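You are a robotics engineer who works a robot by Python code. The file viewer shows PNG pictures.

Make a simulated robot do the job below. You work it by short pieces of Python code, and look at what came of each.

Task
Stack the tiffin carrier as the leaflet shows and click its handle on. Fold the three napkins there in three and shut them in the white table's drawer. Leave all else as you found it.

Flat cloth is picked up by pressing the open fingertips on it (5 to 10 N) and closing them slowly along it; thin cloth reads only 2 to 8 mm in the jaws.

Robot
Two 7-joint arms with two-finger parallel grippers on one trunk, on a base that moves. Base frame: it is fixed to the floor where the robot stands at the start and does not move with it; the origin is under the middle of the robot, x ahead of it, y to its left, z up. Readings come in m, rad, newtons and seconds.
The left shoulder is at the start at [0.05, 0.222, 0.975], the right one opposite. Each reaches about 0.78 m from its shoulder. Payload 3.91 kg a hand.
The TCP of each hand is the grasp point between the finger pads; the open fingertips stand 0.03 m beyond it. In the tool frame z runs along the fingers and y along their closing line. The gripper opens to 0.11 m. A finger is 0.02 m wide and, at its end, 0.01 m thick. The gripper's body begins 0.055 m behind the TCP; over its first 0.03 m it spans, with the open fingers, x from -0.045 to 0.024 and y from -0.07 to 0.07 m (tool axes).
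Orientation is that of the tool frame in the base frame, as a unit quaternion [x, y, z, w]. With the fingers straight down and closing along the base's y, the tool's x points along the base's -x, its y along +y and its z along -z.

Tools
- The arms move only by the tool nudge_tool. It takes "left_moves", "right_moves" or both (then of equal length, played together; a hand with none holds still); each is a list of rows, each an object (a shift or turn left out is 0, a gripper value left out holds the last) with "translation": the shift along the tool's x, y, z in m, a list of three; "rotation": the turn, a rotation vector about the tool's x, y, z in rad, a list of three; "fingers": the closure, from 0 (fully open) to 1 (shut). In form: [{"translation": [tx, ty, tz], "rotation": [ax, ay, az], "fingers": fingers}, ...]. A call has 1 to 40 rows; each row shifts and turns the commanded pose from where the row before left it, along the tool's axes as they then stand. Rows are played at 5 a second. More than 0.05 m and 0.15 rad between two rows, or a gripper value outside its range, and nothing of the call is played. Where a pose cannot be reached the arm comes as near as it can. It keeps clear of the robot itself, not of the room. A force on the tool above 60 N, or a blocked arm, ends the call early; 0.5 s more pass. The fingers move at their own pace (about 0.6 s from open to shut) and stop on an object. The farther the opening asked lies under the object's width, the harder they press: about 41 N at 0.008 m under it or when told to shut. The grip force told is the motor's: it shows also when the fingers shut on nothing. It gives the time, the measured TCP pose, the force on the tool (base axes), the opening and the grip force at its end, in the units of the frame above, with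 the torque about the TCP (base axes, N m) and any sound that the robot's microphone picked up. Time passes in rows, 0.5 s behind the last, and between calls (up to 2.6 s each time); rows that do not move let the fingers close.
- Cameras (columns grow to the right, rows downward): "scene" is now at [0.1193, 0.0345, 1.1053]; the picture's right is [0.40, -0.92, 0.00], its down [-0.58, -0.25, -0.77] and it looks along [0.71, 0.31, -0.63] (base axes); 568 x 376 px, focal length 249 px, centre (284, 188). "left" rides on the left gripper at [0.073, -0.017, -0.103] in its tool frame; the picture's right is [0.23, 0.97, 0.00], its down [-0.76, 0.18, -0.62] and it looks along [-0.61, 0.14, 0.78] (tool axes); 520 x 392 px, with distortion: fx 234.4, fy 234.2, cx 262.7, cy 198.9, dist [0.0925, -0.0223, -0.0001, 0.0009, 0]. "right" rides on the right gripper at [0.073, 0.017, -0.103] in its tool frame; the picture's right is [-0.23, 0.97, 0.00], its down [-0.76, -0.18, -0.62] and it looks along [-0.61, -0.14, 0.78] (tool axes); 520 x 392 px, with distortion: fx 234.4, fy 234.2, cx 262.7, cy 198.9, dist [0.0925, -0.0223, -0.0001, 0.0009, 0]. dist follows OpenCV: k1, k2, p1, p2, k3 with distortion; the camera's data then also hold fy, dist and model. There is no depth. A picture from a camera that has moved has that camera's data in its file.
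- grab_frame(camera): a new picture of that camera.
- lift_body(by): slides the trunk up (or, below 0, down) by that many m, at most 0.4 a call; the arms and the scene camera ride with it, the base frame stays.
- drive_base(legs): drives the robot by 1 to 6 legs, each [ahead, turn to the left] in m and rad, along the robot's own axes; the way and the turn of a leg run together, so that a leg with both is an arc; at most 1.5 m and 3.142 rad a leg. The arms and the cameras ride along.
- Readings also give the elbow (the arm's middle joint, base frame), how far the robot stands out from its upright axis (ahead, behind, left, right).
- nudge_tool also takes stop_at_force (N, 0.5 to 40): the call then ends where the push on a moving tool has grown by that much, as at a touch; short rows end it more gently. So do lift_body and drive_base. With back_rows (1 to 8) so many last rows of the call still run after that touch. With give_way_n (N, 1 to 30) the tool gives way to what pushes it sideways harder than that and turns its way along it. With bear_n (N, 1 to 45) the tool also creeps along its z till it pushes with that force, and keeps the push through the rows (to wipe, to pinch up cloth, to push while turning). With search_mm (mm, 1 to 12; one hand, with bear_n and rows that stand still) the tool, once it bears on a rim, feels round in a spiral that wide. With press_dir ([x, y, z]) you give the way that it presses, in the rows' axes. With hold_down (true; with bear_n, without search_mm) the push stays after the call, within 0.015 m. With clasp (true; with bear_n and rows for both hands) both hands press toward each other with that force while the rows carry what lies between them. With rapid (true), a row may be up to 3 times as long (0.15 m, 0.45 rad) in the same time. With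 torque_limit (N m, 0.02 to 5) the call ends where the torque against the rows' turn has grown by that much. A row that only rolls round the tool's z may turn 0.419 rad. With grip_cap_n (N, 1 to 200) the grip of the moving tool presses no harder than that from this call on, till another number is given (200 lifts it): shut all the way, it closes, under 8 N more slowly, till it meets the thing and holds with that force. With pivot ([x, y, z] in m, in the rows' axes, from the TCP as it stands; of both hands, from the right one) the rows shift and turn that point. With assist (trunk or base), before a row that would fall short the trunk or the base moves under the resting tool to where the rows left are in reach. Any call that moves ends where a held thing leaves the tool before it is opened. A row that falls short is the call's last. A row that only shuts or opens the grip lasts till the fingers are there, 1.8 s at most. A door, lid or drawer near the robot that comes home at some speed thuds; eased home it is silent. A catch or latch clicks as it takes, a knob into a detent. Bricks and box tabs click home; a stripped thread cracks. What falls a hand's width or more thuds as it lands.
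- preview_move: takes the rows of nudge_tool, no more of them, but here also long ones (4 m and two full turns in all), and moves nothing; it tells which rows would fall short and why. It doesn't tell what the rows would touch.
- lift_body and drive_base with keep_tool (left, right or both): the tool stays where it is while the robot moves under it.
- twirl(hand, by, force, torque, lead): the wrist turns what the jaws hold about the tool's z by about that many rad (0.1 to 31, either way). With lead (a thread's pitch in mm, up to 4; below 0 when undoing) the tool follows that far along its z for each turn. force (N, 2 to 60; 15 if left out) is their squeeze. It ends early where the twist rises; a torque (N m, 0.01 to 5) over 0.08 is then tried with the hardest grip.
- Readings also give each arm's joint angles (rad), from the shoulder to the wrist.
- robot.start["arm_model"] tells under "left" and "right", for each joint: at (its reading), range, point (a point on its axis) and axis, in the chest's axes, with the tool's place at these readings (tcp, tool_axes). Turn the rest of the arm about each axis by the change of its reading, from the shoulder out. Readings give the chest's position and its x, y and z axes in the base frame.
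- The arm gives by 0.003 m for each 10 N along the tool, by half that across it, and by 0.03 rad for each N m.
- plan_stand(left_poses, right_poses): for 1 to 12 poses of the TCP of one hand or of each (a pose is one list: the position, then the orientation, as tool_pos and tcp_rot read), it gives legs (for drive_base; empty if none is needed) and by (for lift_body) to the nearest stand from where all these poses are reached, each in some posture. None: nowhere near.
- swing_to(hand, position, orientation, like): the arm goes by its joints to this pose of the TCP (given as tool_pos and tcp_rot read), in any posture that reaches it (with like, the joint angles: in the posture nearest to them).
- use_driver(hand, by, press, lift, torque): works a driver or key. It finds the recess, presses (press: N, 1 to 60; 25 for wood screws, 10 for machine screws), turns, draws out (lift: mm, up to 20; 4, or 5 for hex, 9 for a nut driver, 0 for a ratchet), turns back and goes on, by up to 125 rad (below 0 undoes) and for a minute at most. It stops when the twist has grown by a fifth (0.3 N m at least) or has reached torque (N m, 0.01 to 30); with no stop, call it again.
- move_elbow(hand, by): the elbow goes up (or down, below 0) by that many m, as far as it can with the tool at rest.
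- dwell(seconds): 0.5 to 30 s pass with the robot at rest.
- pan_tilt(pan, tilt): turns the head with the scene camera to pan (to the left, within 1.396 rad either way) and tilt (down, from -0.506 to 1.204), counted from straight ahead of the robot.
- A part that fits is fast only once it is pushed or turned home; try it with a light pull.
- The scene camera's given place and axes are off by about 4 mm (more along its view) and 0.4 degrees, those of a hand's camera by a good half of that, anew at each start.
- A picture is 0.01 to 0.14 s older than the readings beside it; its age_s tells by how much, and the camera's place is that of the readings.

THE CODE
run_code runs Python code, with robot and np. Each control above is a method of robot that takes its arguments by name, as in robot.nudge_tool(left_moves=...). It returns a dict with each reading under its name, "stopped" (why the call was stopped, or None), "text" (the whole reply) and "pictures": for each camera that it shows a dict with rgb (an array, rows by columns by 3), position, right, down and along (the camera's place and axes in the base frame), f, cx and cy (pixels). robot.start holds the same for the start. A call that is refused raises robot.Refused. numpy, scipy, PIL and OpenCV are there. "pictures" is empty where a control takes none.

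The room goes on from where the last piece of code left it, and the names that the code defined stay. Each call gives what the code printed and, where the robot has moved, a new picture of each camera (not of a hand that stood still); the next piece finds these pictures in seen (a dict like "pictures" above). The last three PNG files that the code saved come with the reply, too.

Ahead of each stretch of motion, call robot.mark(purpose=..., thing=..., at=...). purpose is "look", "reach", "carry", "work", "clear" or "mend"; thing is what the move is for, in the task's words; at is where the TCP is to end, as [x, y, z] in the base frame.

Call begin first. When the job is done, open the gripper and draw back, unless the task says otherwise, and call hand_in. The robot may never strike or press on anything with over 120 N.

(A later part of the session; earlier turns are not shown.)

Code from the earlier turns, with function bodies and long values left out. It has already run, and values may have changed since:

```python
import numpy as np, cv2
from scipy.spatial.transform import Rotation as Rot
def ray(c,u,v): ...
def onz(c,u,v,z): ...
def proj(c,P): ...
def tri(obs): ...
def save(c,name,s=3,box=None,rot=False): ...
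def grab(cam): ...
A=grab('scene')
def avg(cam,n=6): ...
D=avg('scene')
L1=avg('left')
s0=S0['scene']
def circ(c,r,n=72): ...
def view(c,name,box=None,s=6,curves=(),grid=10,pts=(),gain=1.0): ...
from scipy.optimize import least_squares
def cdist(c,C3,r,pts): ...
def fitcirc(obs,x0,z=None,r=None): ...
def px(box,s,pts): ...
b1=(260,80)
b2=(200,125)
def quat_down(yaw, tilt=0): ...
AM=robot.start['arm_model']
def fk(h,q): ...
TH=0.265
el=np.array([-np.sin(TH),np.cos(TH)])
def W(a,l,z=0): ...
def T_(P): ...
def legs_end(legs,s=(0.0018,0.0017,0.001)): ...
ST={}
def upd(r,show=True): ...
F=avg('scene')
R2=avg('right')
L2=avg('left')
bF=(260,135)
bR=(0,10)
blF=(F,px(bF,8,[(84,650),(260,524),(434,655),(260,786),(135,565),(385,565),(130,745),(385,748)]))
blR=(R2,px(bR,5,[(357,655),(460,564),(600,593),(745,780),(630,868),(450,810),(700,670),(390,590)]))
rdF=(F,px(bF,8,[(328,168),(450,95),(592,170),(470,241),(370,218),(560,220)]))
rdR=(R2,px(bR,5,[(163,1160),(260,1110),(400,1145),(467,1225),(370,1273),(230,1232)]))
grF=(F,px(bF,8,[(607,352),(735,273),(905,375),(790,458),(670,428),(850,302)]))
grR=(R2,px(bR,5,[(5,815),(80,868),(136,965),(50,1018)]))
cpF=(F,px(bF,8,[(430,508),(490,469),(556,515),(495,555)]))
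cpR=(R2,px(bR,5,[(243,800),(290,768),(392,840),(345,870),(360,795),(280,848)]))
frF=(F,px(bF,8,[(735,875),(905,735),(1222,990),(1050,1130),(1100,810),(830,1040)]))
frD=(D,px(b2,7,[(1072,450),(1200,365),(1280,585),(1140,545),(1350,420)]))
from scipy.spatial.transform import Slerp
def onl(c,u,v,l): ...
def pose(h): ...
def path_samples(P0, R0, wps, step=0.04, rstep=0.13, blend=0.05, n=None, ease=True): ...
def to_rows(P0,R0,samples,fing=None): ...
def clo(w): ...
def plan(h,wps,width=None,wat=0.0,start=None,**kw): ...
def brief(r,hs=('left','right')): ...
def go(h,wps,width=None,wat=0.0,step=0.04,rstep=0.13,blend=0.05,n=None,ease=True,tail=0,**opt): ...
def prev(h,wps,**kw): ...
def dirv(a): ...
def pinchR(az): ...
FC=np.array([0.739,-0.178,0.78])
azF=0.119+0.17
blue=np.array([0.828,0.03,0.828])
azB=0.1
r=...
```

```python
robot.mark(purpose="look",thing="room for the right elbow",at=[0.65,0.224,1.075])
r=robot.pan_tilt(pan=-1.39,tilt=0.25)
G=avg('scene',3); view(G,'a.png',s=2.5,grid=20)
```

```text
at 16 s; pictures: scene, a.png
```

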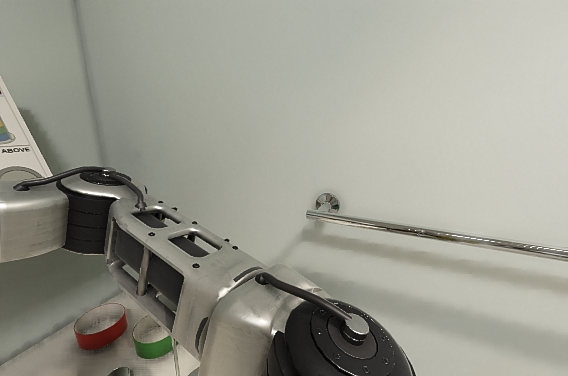

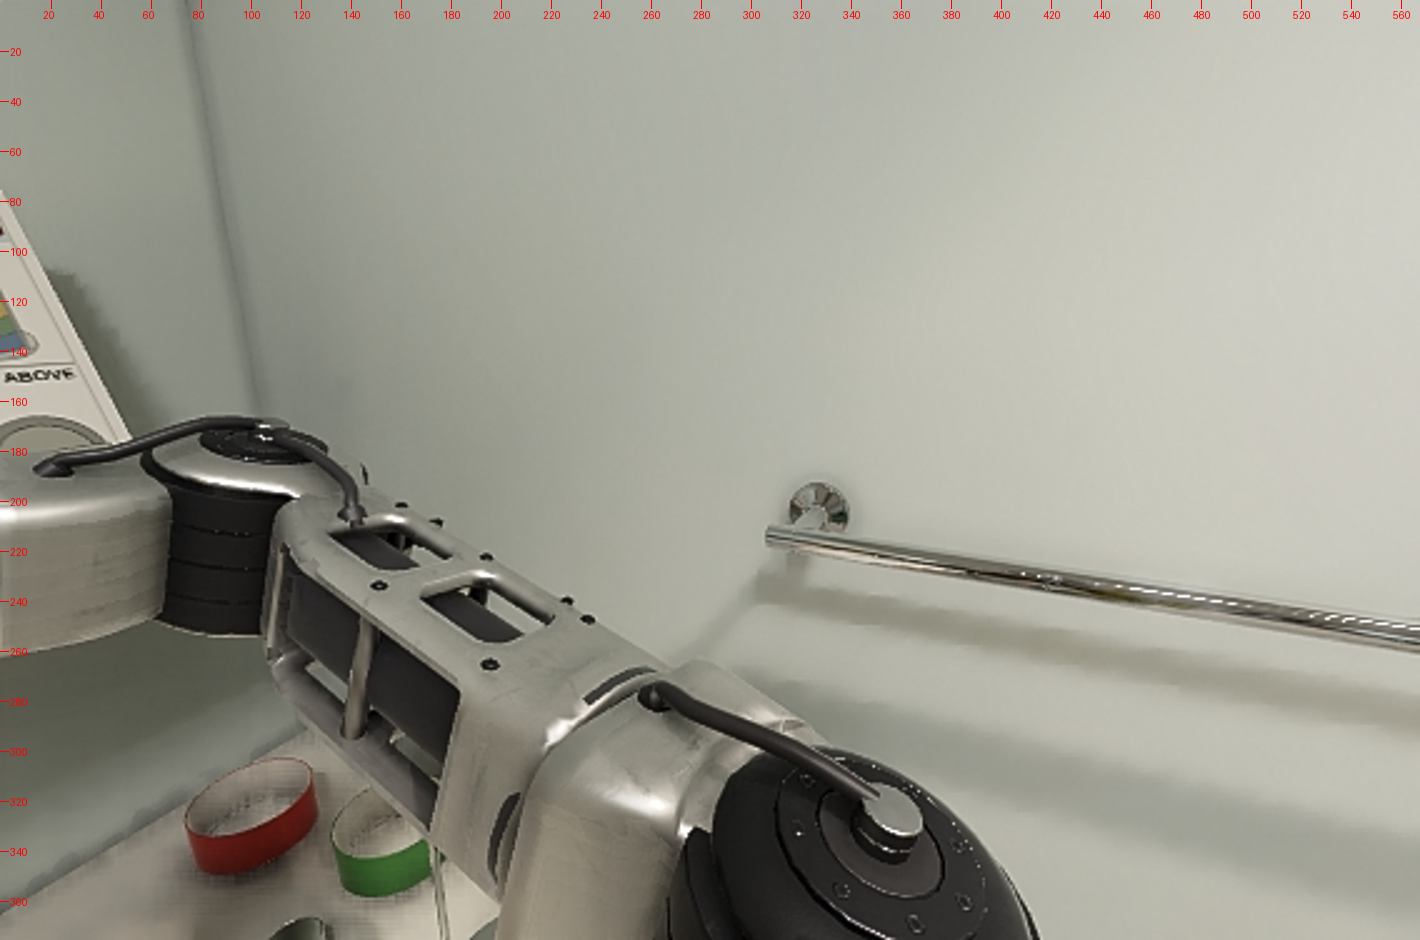

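```python
P,e=tri([(G,326.5,204),(A,436,4)]); print('mount',T_(P),e)
print(onl(G,306,214,-0.86),onl(G,566,254,-0.86),onl(G,306,214,-0.88),onl(G,566,254,-0.88))
def chest():
    return np.array(ST['chest position']),np.array(ST['chest axes']).T
def ik(h,P,R,q0,ch=None,elb=None,iters=60,w=0.05):
    c,Rc=ch if ch else chest()
    Pt=Rc.T@(np.array(P)-c); Rt=Rc.T@R.as_matrix()
    lo,hi=np.array(AM[h]['range']).T; q=np.clip(np.array(q0,float),lo+.02,hi-.02)
    Et=None if elb is None else Rc.T@(np.array(elb)-c)
    for it in range(iters):
        p,Rm,pts,ax=fk(h,q)
        e=np.concatenate([Pt-p,0.3*Rot.from_matrix(Rt@Rm.T).as_rotvec()])
        J=np.concatenate([np.cross(ax,p-pts).T,0.3*ax.T])
        Jp=J.T@np.linalg.inv(J@J.T+1e-5*np.eye(6))
        dq=Jp@e
        if Et is not None and it<iters-8:
            Je=np.zeros((3,7)); Je[:,:3]=np.cross(ax[:3],pts[3]-pts[:3]).T
            dq+=(np.eye(7)-Jp@J)@(Je.T@(Et-pts[3]))*8
        m=np.abs(dq).max()
        if m>0.3: dq*=0.3/m
        q=np.clip(q+dq,lo+.02,hi-.02)
        if Et is None and np.linalg.norm(e)<2e-5: break
    p,Rm,pts,ax=fk(h,q)
    err=np.linalg.norm(Pt-p)+0.3*Rot.from_matrix(Rt@Rm.T).magnitude()
    return q,err,(Rc@pts.T).T+c
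def simpath(h,wps,q0=None,start=None,ch=None,every=3):
    P0,R0=start if start else pose(h); q=np.array(ST[h+'_joint angles']) if q0 is None else q0
    sm,ts,s=path_samples(P0,R0,wps,step=0.03,rstep=0.1)
    for i,(p,r_) in enumerate(sm):
        q,err,pts=ik(h,p,r_,q,ch)
        if every and (i%every==0 or i==len(sm)-1): print(T_(p).round(3),'elb',T_(pts[3]).round(3),q.round(2),round(err,4))
    return q
q=simpath('right',[(blue-0.055*dirv(azB)+[0,0,0.1],pinchR(azB)),(blue-0.055*dirv(azB)+[0,0,0.0],None),(blue-0.055*dirv(azB)+[0,0,0.05],None),(FC-0.15*dirv(azF)+[0,0,0.08],pinchR(azF)),(FC-0.055*dirv(azF)+[0,0,0.06],None)])
Pp=FC-0.055*dirv(azF)+[0,0,0.06]
for elb in ([0,-0.7,1.4],[0,-0.8,1.2],[-0.1,-0.9,1.05],[-0.2,-0.7,0.9]):
    q2,err,pts=ik('right',Pp,pinchR(azF),q,elb=W(*elb)); print(T_(pts[3]).round(3),q2.round(2),round(err,4))
```

```text
mount [-0.0551492  -0.91947028  1.16673159] [array([-1.3,  1.3]), array([ 2.2, -1.9])]
[-0.03606763 -0.86        1.16516917] [-0.38358997 -0.86        1.16568093] [-0.02897306 -0.88        1.15736743] [-0.39356562 -0.88        1.15790433]
[ 0.143 -0.335  1.071] elb [ 0.131 -0.621  1.225] [ 1.83  0.45 -1.52  1.77 -1.31  1.68 -1.75] 0.0
[ 0.153 -0.368  1.049] elb [ 0.126 -0.655  1.216] [ 1.81  0.57 -1.57  1.85 -1.34  1.64 -1.5 ] 0.0
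[ 0.163 -0.401  1.028] elb [ 0.118 -0.686  1.205] [ 1.79  0.68 -1.62  1.91 -1.38  1.6  -1.27] 0.0
[ 0.173 -0.435  1.006] elb [ 0.106 -0.716  1.195] [ 1.76  0.79 -1.66  1.95 -1.43  1.56 -1.05] 0.0
[ 0.183 -0.468  0.984] elb [ 0.092 -0.742  1.185] [ 1.74  0.89 -1.7   1.97 -1.48  1.53 -0.85] 0.0
[ 0.193 -0.501  0.963] elb [ 0.077 -0.765  1.175] [ 1.71  0.99 -1.74  1.97 -1.52  1.49 -0.65] 0.0
[ 0.202 -0.535  0.941] elb [ 0.061 -0.784  1.166] [ 1.67  1.07 -1.77  1.95 -1.57  1.45 -0.45] 0.0
[ 0.208 -0.554  0.891] elb [ 0.056 -0.79   1.15 ] [ 1.58  1.1  -1.83  1.91 -1.65  1.34 -0.34] 0.0
[ 0.208 -0.554  0.852] elb [ 0.061 -0.784  1.137] [ 1.5   1.07 -1.86  1.86 -1.71  1.24 -0.33] 0.0
[ 0.16  -0.594  0.874] elb [ 0.011 -0.827  1.146] [ 1.55  1.29 -1.87  2.09 -1.74  1.29 -0.37] 0.0
[ 0.091 -0.649  0.869] elb [-0.076 -0.867  1.147] [ 1.53  1.62 -1.92  2.31 -1.84  1.28 -0.51] 0.0
[ 0.023 -0.704  0.864] elb [-0.185 -0.876  1.158] [ 1.46  1.98 -1.96  2.44 -1.93  1.23 -0.79] 0.0
[ 0.001 -0.742  0.855] elb [-0.227 -0.869  1.168] [ 1.42  2.13 -1.98  2.4  -1.93  1.15 -1.01] 0.0
[ 0.067 -0.742  0.84 ] elb [-0.156 -0.878  1.153] [ 1.48  1.88 -1.98  2.2  -1.86  1.15 -0.98] 0.0
[ 0.036 -0.74   1.317] [-0.65  2.43 -0.63  2.2  -1.22  0.06 -1.04] 0.0
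[-0.06  -0.836  1.271] [-0.12  2.03 -0.78  2.2  -1.67  0.58 -0.83] 0.0
[-0.185 -0.869  1.09 ] [ 2.02  2.03 -2.36  2.2  -1.95  1.39 -1.06] 0.0
[-0.201 -0.774  0.932] [ 2.68  2.55 -2.5   2.2  -2.34  1.97 -1.43] 0.0061
at 16 s; pictures: none, as the robot has not moved
```

```python
def chest_at(a,l,th,z):
    return W(a,l,z),Rot.from_euler('z',TH+th).as_matrix()
print(T_(ST['chest position']))
red=np.array([1.075,-0.078,0.828]); green=np.array([0.95,-0.172,0.828]); yellow=np.array([0.838,0.195,0.828])
for th in (0.6,0.75):
    ch=chest_at(-0.259,-0.377,th,1.154)
    q,err,pts=ik('right',*pose('right'),ST['right_joint angles'],ch); print('th',th,q.round(2))
    q=simpath('right',[(blue-0.055*dirv(azB)+[0,0,0.1],pinchR(azB)),(blue-0.055*dirv(azB)+[0,0,0.0],None),(blue-0.055*dirv(azB)+[0,0,0.05],None),(FC-0.13*dirv(azF)+[0,0,0.08],pinchR(azF)),(FC-0.055*dirv(azF)+[0,0,0.06],None),(FC-0.055*dirv(azF)+[0,0,0.3],None),(red-0.055*dirv(-0.1)+[0,0,0.0],pinchR(-0.1))],q0=q,ch=ch,every=5)
```

```text
[-0.25944457 -0.37680229  1.1538    ]
th 0.6 [ 1.87  0.91 -1.51  2.09 -1.27  1.73 -1.58]
[ 0.143 -0.335  1.071] elb [ 0.188 -0.616  1.211] [ 1.86  0.93 -1.52  2.1  -1.27  1.73 -1.54] 0.0
[ 0.16  -0.391  1.034] elb [ 0.166 -0.678  1.188] [ 1.83  1.17 -1.59  2.22 -1.36  1.68 -1.19] 0.0
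[ 0.176 -0.447  0.998] elb [ 0.129 -0.732  1.167] [ 1.78  1.4  -1.66  2.27 -1.47  1.64 -0.87] 0.0
[ 0.193 -0.504  0.961] elb [ 0.086 -0.772  1.153] [ 1.71  1.6  -1.72  2.26 -1.58  1.57 -0.6 ] 0.0
[ 0.208 -0.552  0.909] elb [ 0.054 -0.792  1.147] [ 1.63  1.72 -1.83  2.18 -1.7   1.41 -0.33] 0.0
[ 0.197 -0.564  0.876] elb [ 0.046 -0.796  1.147] [ 1.57  1.75 -1.91  2.19 -1.77  1.3  -0.35] 0.0
[ 0.086 -0.661  0.868] elb [-0.119 -0.829  1.172] [ 1.43  2.33 -1.96  2.43 -1.9   1.18 -0.76] 0.0
[ 0.018 -0.742  0.854] elb [-0.148 -0.8    1.274] [ 0.99  2.51 -2.04  2.35 -1.82  0.66 -1.15] 0.0
[ 0.067 -0.742  0.935] elb [-0.137 -0.785  1.306] [ 0.86  2.55 -1.63  2.34 -1.39  0.85 -1.34] 0.0323
[ 0.079 -0.741  1.061] elb [-0.172 -0.819  1.131] [ 1.71  2.51 -1.2   2.26 -1.36  1.99 -1.22] 0.0
[ 0.191 -0.732  0.992] elb [-0.077 -0.83   1.14 ] [ 1.67  2.19 -1.52  2.01 -1.57  1.72 -1.04] 0.0
[ 0.312 -0.722  0.906] elb [ 0.039 -0.8    1.146] [ 1.65  1.78 -1.82  1.53 -1.58  1.4  -0.98] 0.0
[ 0.421 -0.713  0.828] elb [ 0.155 -0.697  1.128] [ 1.41  1.24 -2.01  0.73 -1.14  1.15 -1.19] 0.0
th 0.75 [ 1.89  1.13 -1.5   2.22 -1.24  1.77 -1.52]
[ 0.143 -0.335  1.071] elb [ 0.205 -0.61   1.199] [ 1.89  1.16 -1.51  2.23 -1.25  1.77 -1.48] 0.0
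[ 0.16  -0.391  1.034] elb [ 0.174 -0.675  1.172] [ 1.85  1.41 -1.57  2.33 -1.35  1.74 -1.16] 0.0
[ 0.176 -0.447  0.998] elb [ 0.126 -0.729  1.151] [ 1.79  1.67 -1.64  2.37 -1.47  1.69 -0.89] 0.0
[ 0.193 -0.504  0.961] elb [ 0.073 -0.766  1.14 ] [ 1.73  1.89 -1.71  2.34 -1.6   1.61 -0.64] 0.0
[ 0.208 -0.552  0.909] elb [ 0.038 -0.783  1.138] [ 1.67  2.01 -1.86  2.25 -1.73  1.45 -0.4 ] 0.0
[ 0.197 -0.564  0.876] elb [ 0.028 -0.787  1.14 ] [ 1.63  2.05 -1.96  2.25 -1.81  1.33 -0.42] 0.0
[ 0.086 -0.661  0.868] elb [-0.113 -0.794  1.219] [ 1.26  2.55 -1.98  2.43 -1.86  1.   -0.85] 0.0008
[ 0.018 -0.742  0.854] elb [-0.047 -0.749  1.325] [ 0.66  2.49 -2.19  2.3  -1.72  0.23 -1.19] 0.0
[ 0.067 -0.742  0.935] elb [-0.003 -0.693  1.376] [ 0.32  2.55 -1.84  2.31 -0.58  0.33 -2.11] 0.0632
[ 0.079 -0.741  1.061] elb [ 0.117 -0.58   1.373] [-0.4   2.55 -1.9   2.28  0.52  0.91 -2.98] 0.2701
[ 0.191 -0.732  0.992] elb [ 0.145 -0.555  1.354] [-0.55  2.55 -1.51  2.02  0.78  0.8  -2.82] 0.0946
[ 0.312 -0.722  0.906] elb [ 0.184 -0.561  1.298] [-0.76  2.4  -1.11  1.56  0.63  0.74 -2.28] 0.0
[ 0.421 -0.713  0.828] elb [ 0.197 -0.634  1.184] [-1.13  1.97 -0.26  0.84 -0.17  0.9  -1.53] 0.0106
at 16 s; pictures: none, as the robot has not moved
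```

```python
def elbow_circle(S,Wr,n=72):
    L1,L2=0.2983,0.2888; d=np.linalg.norm(Wr-S)
    if d>L1+L2: return None
    u=(Wr-S)/d; x=(L1**2-L2**2+d*d)/(2*d); h=np.sqrt(L1**2-x*x)
    a=np.cross(u,[0,0,1]);a/=np.linalg.norm(a);b=np.cross(a,u);t=np.linspace(0,2*np.pi,n)
    return S+x*u+h*(np.outer(np.cos(t),a)+np.outer(np.sin(t),b))
for l in (-0.26,-0.29,-0.32):
  for th in (0.15,0.3,0.45):
    c,Rc=chest_at(-0.257,l,th,1.154); S=c+Rc@[0.05,-0.222,0]
    m=min(min(T_(e)[1] for e in elbow_circle(S,FC-dd*dirv(azF)+[0,0,z+0.19])) for dd in (0.0,0.055,0.12) for z in (0.05,0.2))
    az=np.arctan2(*(green-S)[[1,0]]); dg=np.linalg.norm(green-0.055*dirv(az)+[0,0,0.19]-S)
    az=np.arctan2(*(red-S)[[1,0]]); P=red+0.055*dirv(az+np.pi/2)
    dr=[np.linalg.norm(P-0.19*(np.sin(f)*dirv(az)-np.array([0,0,np.cos(f)]))-S) for f in (0.5,0.7,0.9)]
    print(l,th,T_(S).round(3),'worst elbow l',round(m,3),'green',round(dg,3),'red',np.round(dr,3))
```

```text
-0.26 0.15 [-0.174 -0.472  1.154] worst elbow l -0.77 green 0.556 red [0.629 0.605 0.589]
-0.26 0.3 [-0.144 -0.457  1.154] worst elbow l -0.755 green 0.539 red [0.608 0.584 0.568]
-0.26 0.45 [-0.115 -0.438  1.154] worst elbow l -0.736 green 0.529 red [0.591 0.568 0.552]
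-0.29 0.15 [-0.174 -0.502  1.154] worst elbow l -0.8 green 0.541 red [0.619 0.595 0.579]
-0.29 0.3 [-0.144 -0.487  1.154] worst elbow l -0.785 green 0.523 red [0.596 0.573 0.558]
-0.29 0.45 [-0.115 -0.468  1.154] worst elbow l -0.766 green 0.511 red [0.579 0.555 0.541]
-0.32 0.15 [-0.174 -0.532  1.154] worst elbow l -0.83 green 0.527 red [0.61  0.586 0.571]
-0.32 0.3 [-0.144 -0.517  1.154] worst elbow l -0.815 green 0.508 red [0.586 0.563 0.548]
-0.32 0.45 [-0.115 -0.498  1.154] worst elbow l -0.796 green 0.495 red [0.568 0.544 0.53 ]
at 16 s; pictures: none, as the robot has not moved
```

```python
ch=chest_at(-0.257,-0.285,0.38,1.154)
q0=np.array(ST['right_joint angles']); p,Rm,_,_=fk('right',q0); st=(ch[0]+ch[1]@p,Rot.from_matrix(ch[1]@Rm))
q=simpath('right',[(blue-0.055*dirv(azB)+[0,0,0.1],pinchR(azB)),(blue-0.055*dirv(azB)+[0,0,0.0],None),(blue-0.055*dirv(azB)+[0,0,0.05],None),(FC-0.13*dirv(azF)+[0,0,0.08],pinchR(azF)),(FC-0.055*dirv(azF)+[0,0,0.06],None),(FC-0.055*dirv(azF)+[0,0,0.3],None)],q0=q0,start=st,ch=ch,every=5)
robot.mark(purpose="reach",thing="blue tin",at=st[0].round(3).tolist())
robot.pan_tilt(pan=-0.85,tilt=0.7)
r=brief(robot.drive_base(legs=[[0,1.29],[0.092,0],[0,-1.16]]))
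print(T_(ST['chest position']),ST['robot x, y, heading'][2]-TH)
```

```text
[ 0.136 -0.195  1.072] elb [ 0.161 -0.48   1.225] [ 1.83  0.46 -1.52  1.79 -1.31  1.68 -1.74] 0.0
[ 0.153 -0.281  1.037] elb [ 0.149 -0.569  1.207] [ 1.81  0.77 -1.59  2.01 -1.36  1.63 -1.35] 0.0
[ 0.171 -0.366  1.003] elb [ 0.111 -0.649  1.184] [ 1.77  1.07 -1.67  2.13 -1.44  1.59 -1.05] 0.0
[ 0.188 -0.452  0.969] elb [ 0.055 -0.708  1.164] [ 1.73  1.36 -1.73  2.14 -1.54  1.55 -0.83] 0.0
[ 0.205 -0.537  0.933] elb [ 0.003 -0.741  1.152] [ 1.67  1.56 -1.78  2.04 -1.62  1.47 -0.64] 0.0
[ 0.208 -0.554  0.848] elb [ 0.011 -0.736  1.146] [ 1.53  1.53 -1.93  1.94 -1.72  1.2  -0.59] 0.0
[ 0.12  -0.632  0.871] elb [-0.116 -0.771  1.151] [ 1.53  1.97 -1.9   2.17 -1.77  1.26 -0.88] 0.0
[ 0.012 -0.728  0.861] elb [-0.248 -0.745  1.175] [ 1.44  2.43 -1.94  2.17 -1.75  1.14 -1.44] 0.0
[ 0.067 -0.742  0.888] elb [-0.207 -0.76   1.167] [ 1.47  2.28 -1.81  2.04 -1.66  1.26 -1.46] 0.0
[ 0.067 -0.742  1.036] elb [-0.219 -0.755  1.188] [ 1.42  2.33 -1.28  2.04 -1.39  1.69 -1.48] 0.0
[ 0.067 -0.742  1.08 ] elb [-0.212 -0.756  1.196] [ 1.39  2.31 -1.11  1.99 -1.32  1.81 -1.48] 0.0
t 24.4 stopped: None
  left pos [0.3675 0.6617 1.0957] T [-0.016  0.167  1.096] z-axis [-0.001  0.002 -1.   ] yaw 0.63 F [-0.5, -1.1, 0.9] M [0.1, -0.13, -0.15] w 0.11 g 0.1 
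     elbowT [-0.303  0.2    1.3  ] q [-0.389, 2.122, 0.529, 1.881, 2.075, -1.489, 0.541]
  right pos [0.6098 0.3537 1.0743] T [ 0.137 -0.194  1.074] z-axis [ 0.  0. -1.] yaw 0.626 F [-1.1, -0.8, -1.3] M [0.25, -0.06, -0.03] w 0.11 g 0.0 
     elbowT [ 0.159 -0.479  1.226] q [1.829, 0.433, -1.513, 1.763, -1.307, 1.684, -1.787]
[-0.25613    -0.28517181  1.1538    ] 0.363
at 24 s; pictures: scene, right, left
```

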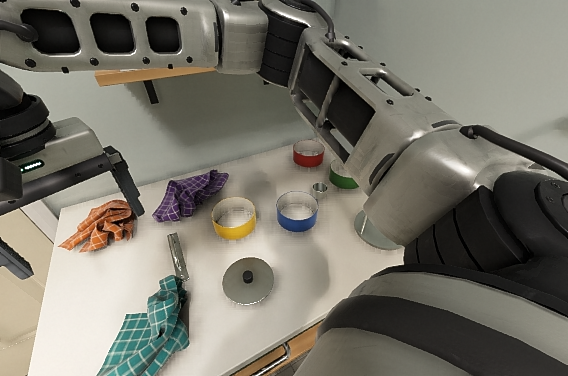

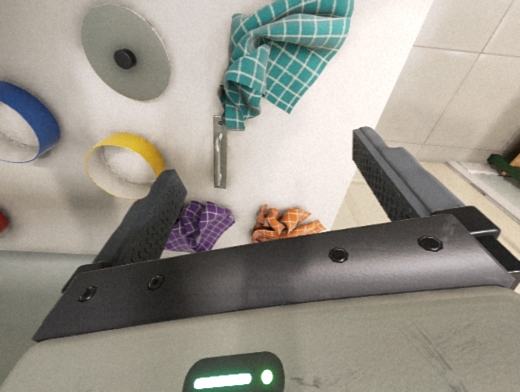

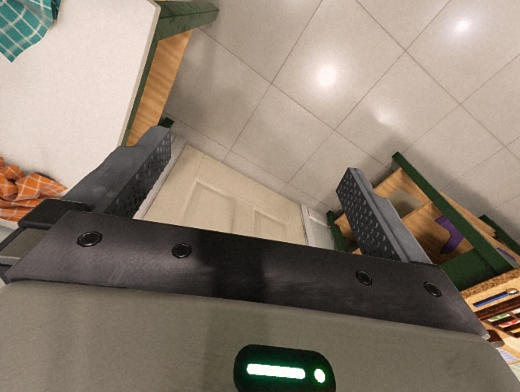

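```python
H=avg('scene'); R3=avg('right')
azB=azF
Pg=blue-0.055*dirv(azB)
robot.mark(purpose="reach",thing="blue tin",at=(Pg+[0,0,-0.002]).round(3).tolist())
r=go('right',[(Pg+[0,0,0.11],pinchR(azB))],width=0.04)
R4=avg('right'); H2=avg('scene')
view(R4,'a.png',(0,0,520,280),3.2,curves=[circ(blue,0.055),circ(FC+[0,0,0.005],0.0705)],grid=20)
```

```text
t 28.0 stopped: None
  right pos [0.7759 0.0138 0.9374] T [ 0.208 -0.565  0.937] z-axis [-0.003  0.002 -1.   ] yaw -1.281 F [-0.2, -1.9, -0.1] M [0.23, 0.12, 0.01] w 0.0402 g 0.1 
     elbowT [-0.013 -0.75   1.152] q [1.597, 1.593, -1.686, 1.991, -1.604, 1.491, -0.834]
  >> right joints allow a turn about the tool's z of: [3.84, -2.094]
at 28 s; pictures: scene, right, a.png
```

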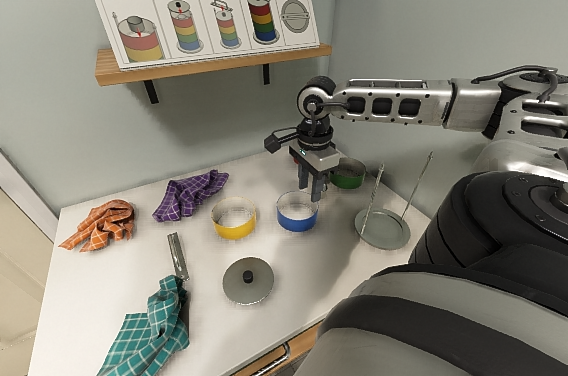

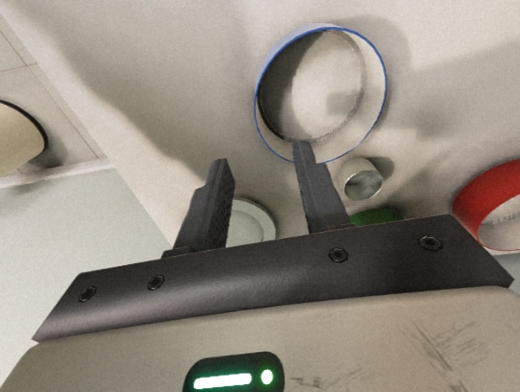

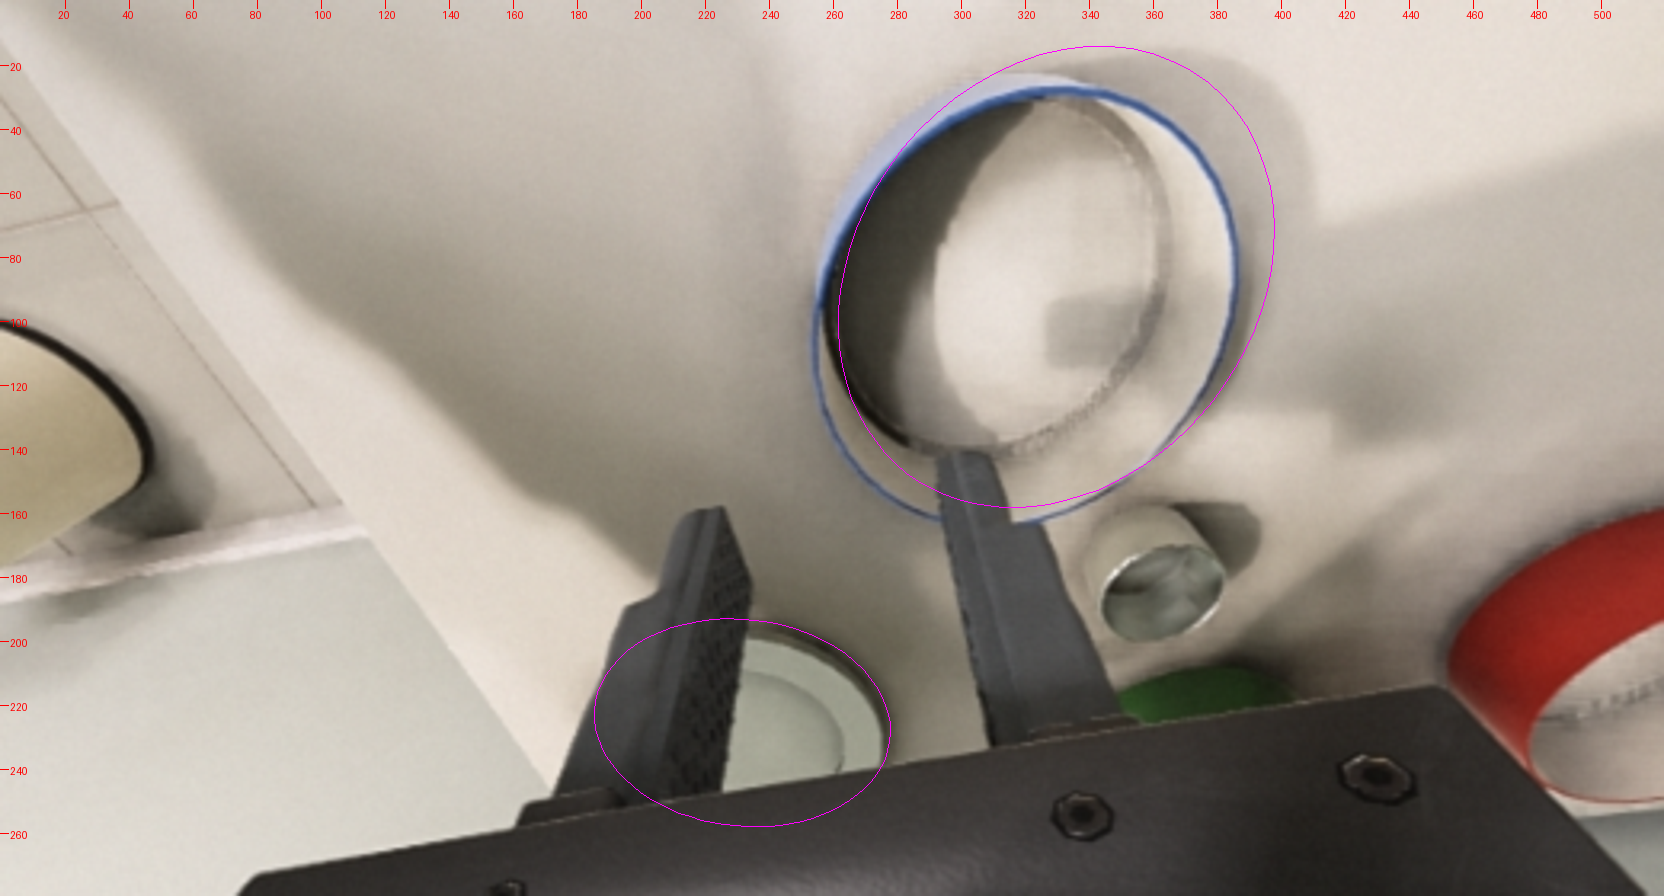

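```python
view(R4,'a.png',(225,15,400,245),6)
view(H2,'b.png',(200,130,450,315),6.5)
print('bin',T_(onz(R4,25,160,0)),T_(onz(R4,45,145,0)),T_(onz(R4,45,140,0.28)))
```

```text
bin [-1.01050293 -0.84486869  0.        ] [-0.86366904 -0.79396093  0.        ] [-0.55747876 -0.69732588  0.28      ]
at 28 s; pictures: a.png, b.png
```

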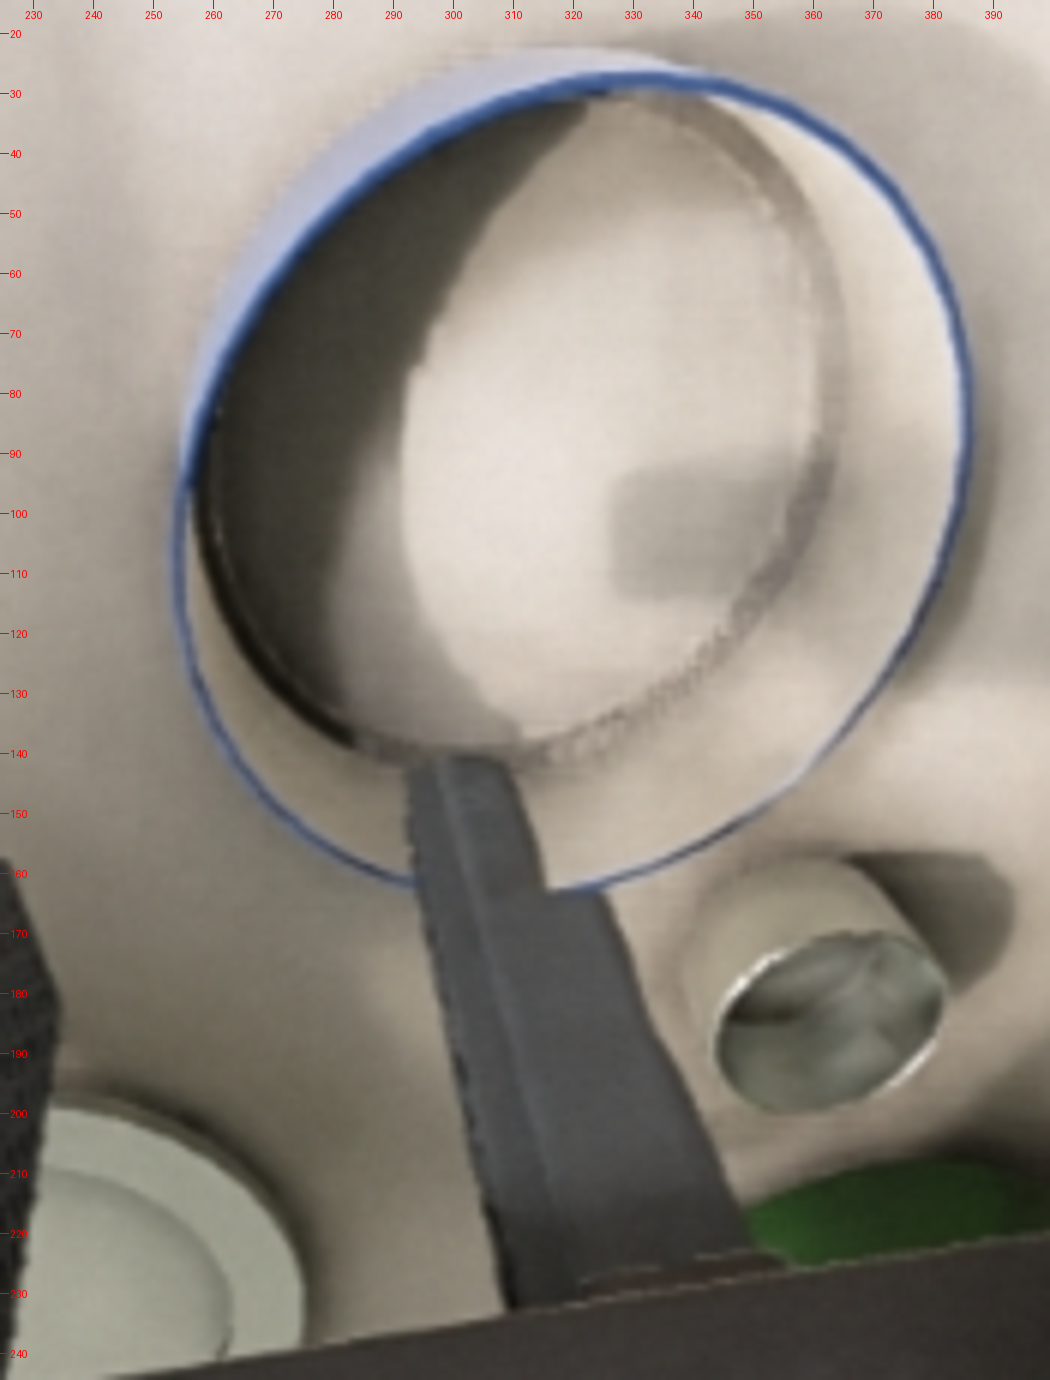

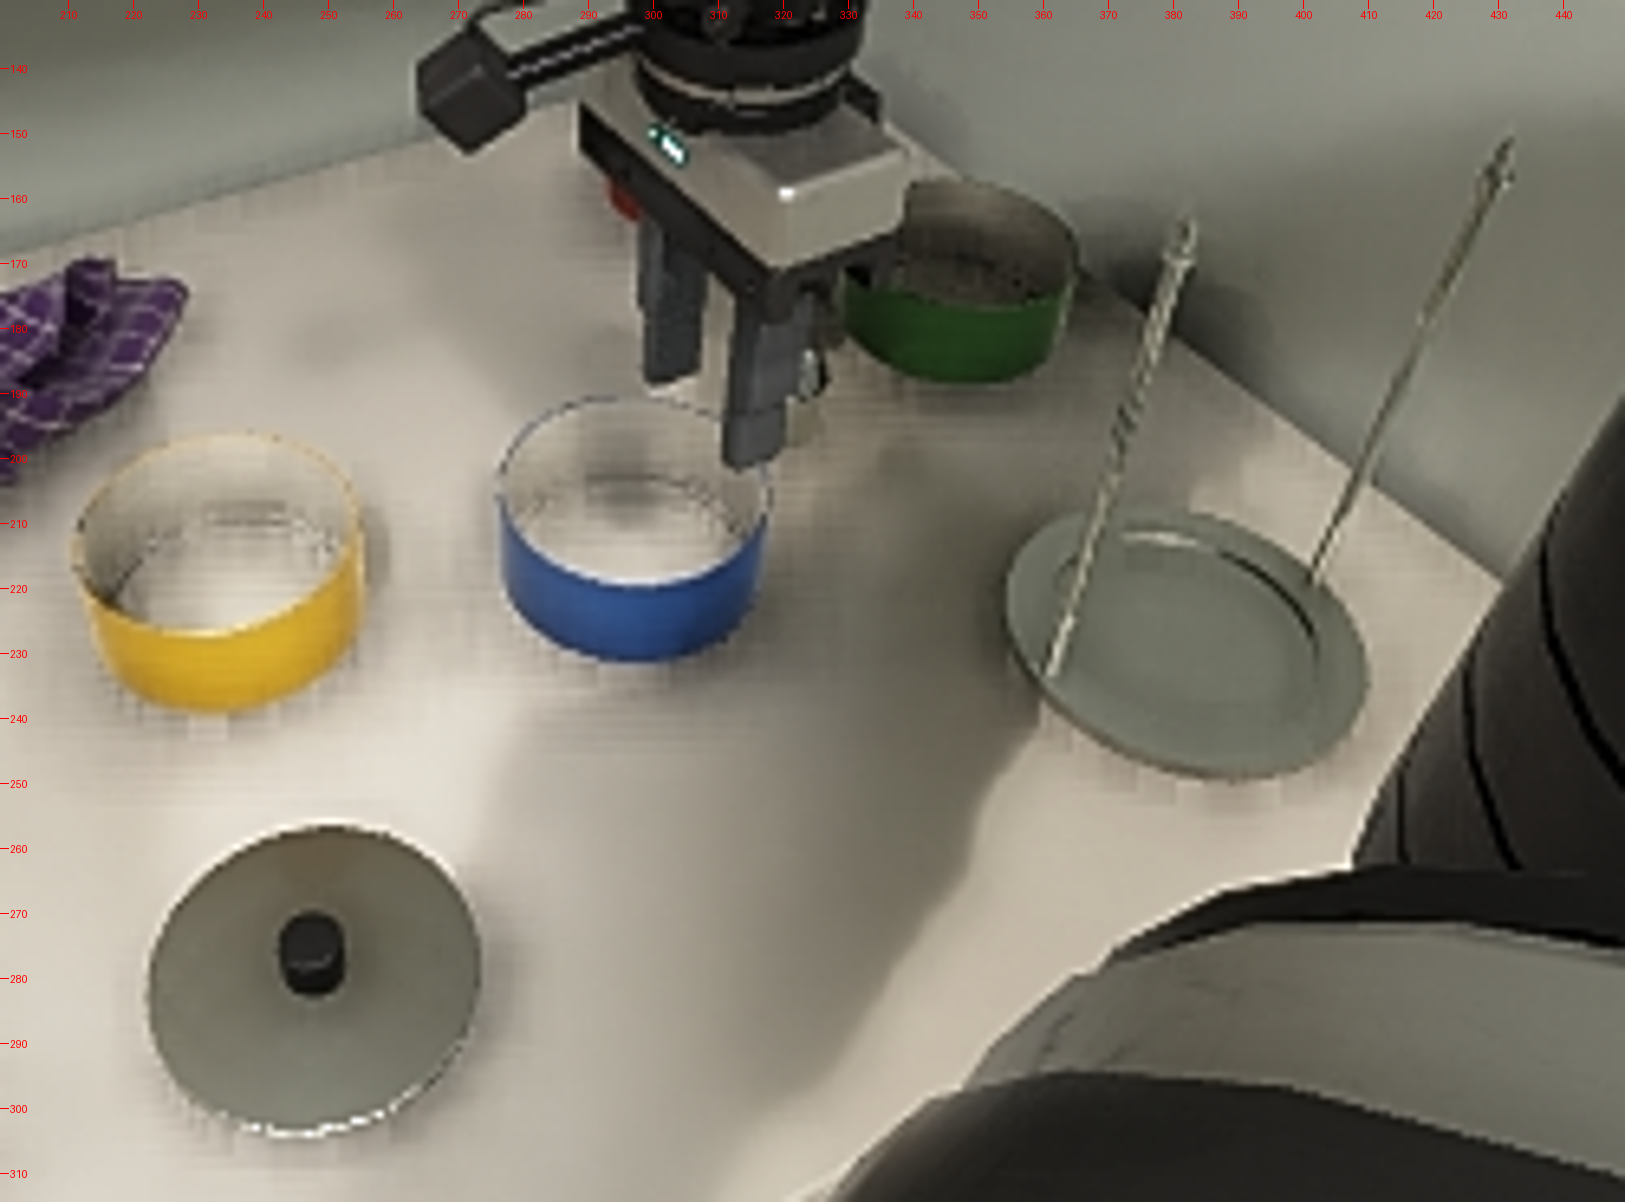

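```python
CAL={'scene':np.zeros(6),'right':np.zeros(6),'left':np.zeros(6)}
def corr(c,cam,off=None,so=None):
    off=CAL[cam] if off is None else off
    M=np.stack([c['right'],c['down'],c['along']],1).astype(float)
    U,_,Vt=np.linalg.svd(M);M=U@Vt
    p=np.array(c['position'])+M@off[:3]; M=M@Rot.from_rotvec(off[3:]).as_matrix()
    if so is not None:
        Rz=Rot.from_euler('z',so[2]).as_matrix(); c0=np.array([0.3,0.1,0]); p=Rz@(p-c0)+c0+[so[0],so[1],0]; M=Rz@M
    d=dict(c); d.update(position=p,right=M[:,0],down=M[:,1],along=M[:,2]); return d
def cres(c,C3,r,pts):
    # signed pixel distance of pts from the projected circle (vectorised)
    pts=np.array(pts,float); n=180
    q=proj(c,circ(C3,r,n))[:-1]
    i=np.linalg.norm(q[None]-pts[:,None],axis=2).argmin(1)
    t=q[(i+1)%n]-q[(i-1)%n]; t/=np.linalg.norm(t,axis=1)[:,None]; e=pts-q[i]
    return t[:,0]*e[:,1]-t[:,1]*e[:,0]
b4=(225,15);bH=(200,130)
OBS=[] # (view,cam,stand,feature,pts,sigma)
def ob(v,cam,stand,f,pts,s=0.4): OBS.append((v,cam,stand,f,np.array(pts,float),s))
ob(s0,'scene',0,'yellow',px(b1,8,[(414,208),(570,153),(718,210),(570,264),(470,248),(660,168)]))
ob(D,'scene',0,'yellow',px(b2,7,[(330,195),(440,132),(555,190),(440,254)]))
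ob(s0,'scene',0,'blue',px(b1,8,[(866,288),(1010,233),(1215,322),(1080,367),(940,343),(1140,262)]))
ob(D,'scene',0,'blue',px(b2,7,[(662,232),(750,172),(893,240),(760,294)]))
ob(s0,'scene',0,'red',px(b1,8,[(1245,80),(1360,52),(1535,108),(1440,143),(1300,122)]))
ob(s0,'scene',0,'lid',px(b1,8,[(283,525),(450,450),(634,550),(470,625)]))
ob(D,'scene',0,'lid',px(b2,7,[(266,495),(400,405),(524,490),(400,575)]))
ob(D,'scene',0,'frame',frD[1])
for f,(a_,b_) in dict(blue=(blF,blR),red=(rdF,rdR),green=(grF,grR),cup=(cpF,cpR)).items():
    ob(F,'scene',1,f,a_[1]); ob(R2,'right',1,f,b_[1])
ob(F,'scene',1,'frame',frF[1][:3]+frF[1][4:5])
ob(F,'scene',1,'lid',px((0,0),3,[(604,885),(700,798),(765,860),(672,951)]),0.6)
ob(R2,'right',1,'lid',px(bR,5,[(945,275),(1115,86),(1325,320),(1155,520),(1000,130),(1000,440)]))
ob(F,'scene',1,'yellow',px((0,0),3,[(610,655),(685,604),(748,648),(672,701)]),0.6)
ob(R2,'right',1,'yellow',px(bR,5,[(922,860),(1060,744),(1232,880),(1095,993)]))
ob(R4,'right',2,'blue',px(b4,6,[(177,560),(225,375),(440,135),(645,80),(885,185),(966,410),(900,655),(735,828),(600,888),(370,875),(235,757)]),0.3)
ob(R4,'right',2,'cup',px(b4,6,[(713,1050),(770,960),(865,931),(947,1005),(900,1075),(790,1113)]),0.5)
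ob(R4,'right',2,'frame',px(b4,6,[(55,1106),(150,1128),(250,1192),(303,1300)]),0.4)
ob(R4,'right',2,'recess',px(b4,6,[(45,1165),(140,1195),(205,1245),(233,1310)]),0.5)
ob(R4,'right',2,'red',px((0,0),3.2,[(1530,745),(1580,672),(1660,622),(1600,800)]),0.7)
ob(H2,'scene',2,'blue',px(bH,6.5,[(499,495),(620,397),(771,495),(640,587),(550,562),(730,558)]))
ob(H2,'scene',2,'yellow',px(bH,6.5,[(74,550),(235,433),(361,520),(195,634),(120,470),(310,590)]))
ob(H2,'scene',2,'green',px(bH,6.5,[(940,180),(1078,258),(990,308),(890,292),(1030,200)]))
ob(H2,'scene',2,'lid',px(bH,6.5,[(148,995),(335,825),(482,970),(300,1135),(205,875),(440,1070)]))
ob(H2,'scene',2,'frame',px(bH,6.5,[(1007,600),(1140,508),(1368,675),(1235,775),(1290,555),(1080,715)]))
ob(H2,'scene',2,'recess',px(bH,6.5,[(1150,533),(1250,560),(1320,645),(1057,585)]),0.6)
ob(F,'scene',1,'recess',px(bF,8,[(845,795),(945,775),(1085,828),(1160,960)]),0.6)
ob(H2,'scene',2,'rodL',px(bH,6.5,[(1050,678)]),0.6);ob(H2,'scene',2,'rodR',px(bH,6.5,[(1314,583)]),0.6)
ob(H2,'scene',2,'tipL',px(bH,6.5,[(1188,215)]),0.6);ob(H2,'scene',2,'tipR',px(bH,6.5,[(1510,140)]),0.6)
ob(F,'scene',1,'rodL',px(bF,8,[(783,948)]),0.6);ob(F,'scene',1,'rodR',px(bF,8,[(1162,882)]),0.6);ob(F,'scene',1,'tipL',px(bF,8,[(960,380)]),0.6)
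ob(D,'scene',0,'rodL',px(b2,7,[(1092,460)]),0.6);ob(D,'scene',0,'rodR',px(b2,7,[(1380,468)]),0.6)
for v,cam,stn,p_ in ((s0,'scene',0,(147.3,166)),(D,'scene',0,(101.5,246)),(L1,'left',0,(351,122)),(L2,'left',1,(247,39))): ob(v,cam,stn,'FL',[p_],1.0)
for v,cam,stn,p_ in ((s0,'scene',0,(227,86)),(D,'scene',0,(161.5,131.5)),(F,'scene',1,(71.5,196)),(H2,'scene',2,(61,206.5))): ob(v,cam,stn,'BL',[p_],1.0)
for v,cam,stn,p_ in ((A,'scene',0,(361,178.5)),(D,'scene',0,(438.5,215.5)),(F,'scene',1,(462,270))): ob(v,cam,stn,'FR',[p_],1.0)
for v,cam,stn,p_ in ((F,'scene',1,(333.5,143.7)),(R2,'right',1,(43,264.3))): ob(v,cam,stn,'BR',[p_],1.0)
PAR=dict(blue=[0.825,0.026],yellow=[0.835,0.193],red=[1.075,-0.08],green=[0.945,-0.168],cup=[0.89,-0.06,0.82,0.021],lid=[0.668,0.178,0.79,0.055],frame=[0.739,-0.178,0.787,0.0705],recess=[0.052],tin=[0.83,0.054],rod=[0.124,0.119,0.99],zt=[0.78],FL=[0.43,0.51],BL=[1.01,0.68],FR=[0.67,-0.34],BR=[1.25,-0.18],
  scene=[0]*6,right=[0]*6,left=[0]*6,st0=[0]*3,st1=[0]*3)
PRI=dict(scene=[.003,.003,.005,.005,.005,.005],right=[.0015,.0015,.003,.003,.003,.003],left=[.0015,.0015,.003,.003,.003,.003],st0=[.002,.002,.002],st1=[.002,.002,.002])
def geom(p,f):
    if f in('blue','yellow','red','green'): return [*p[f],p['tin'][0]],p['tin'][1]
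    if f in('cup','lid','frame'): return p[f][:3],p[f][3]
    if f=='recess': return p['frame'][:3],p['recess'][0]
    if f in('rodL','rodR','tipL','tipR'):
        s=1 if f[-1]=='L' else -1; q=np.array(p['frame'][:3])+s*p['rod'][0]/2*dirv(p['rod'][1]+np.pi/2)
        if f[:3]=='tip': q[2]=p['rod'][2]
        return q,None
    if f in('FL','BL','FR','BR'): return [*p[f],p['zt'][0]],None
    return (p[f][:3],p[f][3]) if len(p[f])==4 else (p[f],None)
def ba(extra=None,verbose=True):
    keys=list(PAR); sizes=[len(PAR[k]) for k in keys]; x0=np.concatenate([np.array(PAR[k],float) for k in keys])
    def un(x): return dict(zip(keys,np.split(x,np.cumsum(sizes)[:-1])))
    def res(x,det=False):
        p=un(x); out=[];cache={}
        for v,cam,stn,f,pts,s in OBS:
            if id(v) not in cache: cache[id(v)]=corr(v,cam,p[cam],p.get('st%d'%stn))
            c=cache[id(v)]; C3,r_=geom(p,f)
            e=cres(c,C3,r_,pts) if r_ is not None else (proj(c,C3)-pts).ravel()
            if det and np.abs(e).max()>2*s: print('  big',cam,stn,f,e.round(1))
            out.append(e/s)
        for k in PRI: out.append(p[k]/np.array(PRI[k]))
        if extra: out.append(extra(p))
        return np.concatenate(out)
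    def jac(x):
        f0=res(x);J=np.zeros((len(f0),len(x)))
        for i in range(len(x)):
            y=x.copy();y[i]+=1e-5;J[:,i]=(res(y)-f0)/1e-5
        return J
    s=least_squares(res,x0,jac=jac,x_scale=0.001,loss='soft_l1',max_nfev=15)
    sd=un(np.sqrt(np.diag(np.linalg.pinv(s.jac.T@s.jac)))); p=un(s.x); res(s.x,verbose)
    for k in keys:
        PAR[k]=p[k]
        if verbose: print(k,p[k].round(4),'+-',(sd[k]*1000).round(1))
    for k in CAL: CAL[k]=p[k]
    print('rms',np.sqrt(np.mean(s.fun**2)))
ba()
```

```text
big scene 0 yellow [ 1.3 -0.1  0.1  0.5  0.9  0. ]
  big scene 0 yellow [-0.2  0.4  0.9  0.3]
  big scene 0 blue [ 1.8 -0.5  0.5  1.1  1.7 -0.9]
  big scene 0 red [-0.1  0.6  0.9  0.2  0.4]
  big scene 0 frame [-0.   0.5  1.   0.9 -0.3]
  big scene 1 blue [ 0.9  0.7 -0.1  0.7  0.4  0.4  1.3  0.2]
  big scene 1 red [ 0.2  1.4  0.7 -0.8 -0.5 -0.7]
  big right 1 red [ 0.4 -1.4 -0.5 -0.   0.9  0.7]
  big scene 1 cup [-0.7  0.3  1.2  0.3]
  big scene 1 frame [ 0.7  0.1 -0.8 -1.8]
  big right 1 lid [ 0.1 -0.1 -0.8 -0.9  0.7  0.1]
  big scene 1 yellow [0.4 0.4 2.1 0.5]
  big right 1 yellow [ 0.9  1.4  0.3 -0.7]
  big right 2 blue [-0.1 -1.2 -0.5 -0.1  0.1 -0.4 -0.3 -0.2 -0.1  0.2 -0.4]
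  big right 2 red [-2.4 -1.  -0.4 -1.1]
  big scene 2 blue [ 0.7 -0.   0.4  1.   0.7  0.2]
  big scene 2 yellow [ 0.3  0.5  1.2  0.4  0.4 -0.4]
  big scene 2 rodL [-0.  -1.6]
  big scene 2 tipL [-1.   3.6]
  big scene 2 tipR [-2.  4.]
  big scene 1 tipL [-0.4  4.1]
  big left 1 FL [-1.8 -2.5]
  big right 1 BR [4.  2.2]
blue [0.8208 0.0265] +- [0.9 0.9]
yellow [0.8326 0.1919] +- [1.6 1. ]
red [ 1.0803 -0.0833] +- [2.3 1.8]
green [ 0.9472 -0.1688] +- [1.6 1.7]
cup [ 0.8916 -0.0584  0.8189  0.0208] +- [2.1 2.1 3.9 0.3]
lid [0.6647 0.1759 0.7892 0.0549] +- [0.9 0.7 3.  0.3]
frame [ 0.7372 -0.1803  0.7875  0.0695] +- [1.  1.4 3.2 0.5]
recess [0.0514] +- [0.6]
tin [0.8331 0.053 ] +- [3.  0.3]
rod [0.1239 0.119  0.9921] +- [ 1.8 17.1  6.6]
zt [0.7798] +- [4.7]
FL [0.4308 0.5102] +- [2.9 3.7]
BL [1.0104 0.6792] +- [7.  6.7]
FR [ 0.6698 -0.3406] +- [4.  4.1]
BR [ 1.2497 -0.1806] +- [10.5  9.6]
scene [ 0.0027  0.0004 -0.     -0.0008  0.0009 -0.0005] +- [1.7 2.2 2.  2.6 2.8 2.3]
right [ 0.0004 -0.0029  0.0016  0.0012  0.0022  0.0006] +- [0.9 2.  2.2 2.7 2.2 2.2]
left [-0.0001 -0.0004 -0.0005  0.0003  0.     -0.    ] +- [1.4 1.5 2.9 2.9 2.9 3. ]
st0 [ 0.002  -0.0005  0.0004] +- [1.5 1.1 1.7]
st1 [0.0008 0.0008 0.0002] +- [0.7 0.9 1.5]
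rms 1.583665622200686
at 28 s; pictures: none, as the robot has not moved
```

```python
PAR['rod'][2]=1.005
ba(verbose=False); ba(verbose=False)
for k in ('blue','frame','tin','rod','zt','right','scene'): print(k,np.round(PAR[k],4))
blue=np.array([*PAR['blue'],0.832]); Rt=0.053
Pg=blue-Rt*dirv(azB)
r=go('right',[(Pg,pinchR(azB))],step=0.03)
robot.mark(purpose="reach",thing="blue tin",at=Pg.round(3).tolist())
r=brief(robot.nudge_tool(right_moves=[{'fingers':0.78},{'fingers':0.9},{'fingers':1.0},{}],grip_cap_n=30),('right',))
R5=avg('right')
```

```text
rms 0.8696484949322558
rms 0.8696484949322558
blue [0.823  0.0241]
frame [ 0.7369 -0.1841  0.7854  0.0701]
tin [0.829  0.0544]
rod [0.126  0.1216 1.0014]
zt [0.775]
right [ 0.0008 -0.0017  0.0007  0.0004  0.0024  0.0043]
scene [ 0.0038 -0.0018 -0.0011 -0.005   0.0026 -0.0008]
t 29.5 stopped: None
  right pos [0.7718 0.0086 0.8322] T [ 0.203 -0.569  0.832] z-axis [ 0.002 -0.001 -1.   ] yaw -1.28 F [0.0, -1.5, 0.8] M [0.34, 0.12, -0.01] w 0.0402 g 0.1 
     elbowT [ 0.004 -0.741  1.142] q [1.377, 1.524, -1.826, 1.915, -1.745, 1.154, -0.806]
  >> right joints allow a turn about the tool's z of: [3.665, -2.094]
t 31.4 stopped: None
  right pos [0.7719 0.009  0.832 ] T [ 0.203 -0.569  0.832] z-axis [ 0.    -0.003 -1.   ] yaw -1.277 F [-0.4, -1.5, 0.2] M [0.33, 0.09, -0.04] w 0.0031 g 24.7 
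     elbowT [ 0.005 -0.741  1.142] q [1.375, 1.522, -1.826, 1.913, -1.744, 1.154, -0.806]
  >> right joints allow a turn about the tool's z of: [3.665, -2.094]
at 31 s; pictures: scene, right
```

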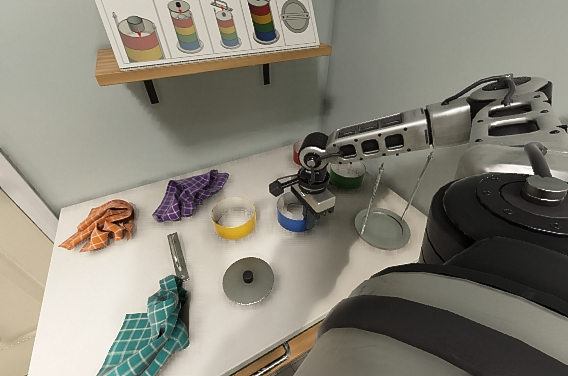

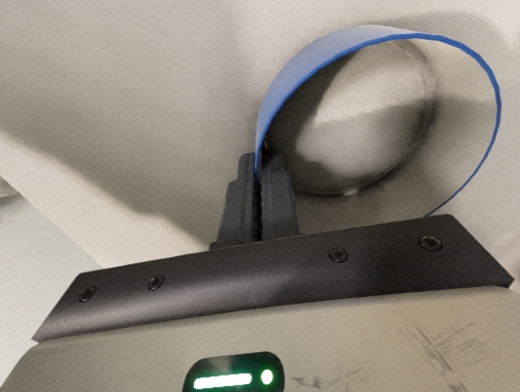

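```python
FC=np.array([0.7369,-0.1841,0.7854]); nF=dirv(0.1216); lF=dirv(0.1216+np.pi/2); Rt=0.0538
def tcp_for(center,z,az=azF): return np.array([center[0],center[1],z])-Rt*dirv(az)
robot.mark(purpose="carry",thing="blue tin",at=tcp_for(FC,0.838).round(3).tolist())
P0,_=pose('right')
r=go('right',[(P0+[0,0,0.035],None),(tcp_for(FC-0.08*nF+0.12*lF,0.868),pinchR(azF)),(tcp_for(FC-0.08*nF,0.868),None),(tcp_for(FC-0.055*nF,0.865),None)],step=0.03,blend=0.03)
R6=avg('right'); H3=avg('scene')
def rods(): return [np.array([geom(PAR,'rod'+s)[0],geom(PAR,'tip'+s)[0]]) for s in 'LR']
def line(a,b,n=20): return np.linspace(a,b,n)
def held(h,off,r):
    P,R=pose(h); c=circ([off[0],off[1],off[2]],r); return P+R.apply(c)
view(corr(R6,'right'),'a.png',(180,0,520,270),4.8,curves=[held('right',[0,Rt,0.003],0.0544),circ(FC,0.0701),circ(FC,0.052)]+[line(*x) for x in rods()],grid=20)
```

```text
t 34.6 stopped: None
  right pos [ 0.63   -0.2051  0.865 ] T [ 0.01  -0.738  0.865] z-axis [ 0.002 -0.001 -1.   ] yaw -1.287 F [-0.7, -1.2, -0.5] M [0.13, 0.06, -0.04] w 0.0031 g 24.7 
     elbowT [-0.228 -0.749  1.219] q [1.21, 2.367, -1.866, 2.152, -1.656, 0.97, -1.456]
  >> right joints allow a turn about the tool's z of: [4.538, -1.571]
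at 35 s; pictures: scene, right, a.png
```

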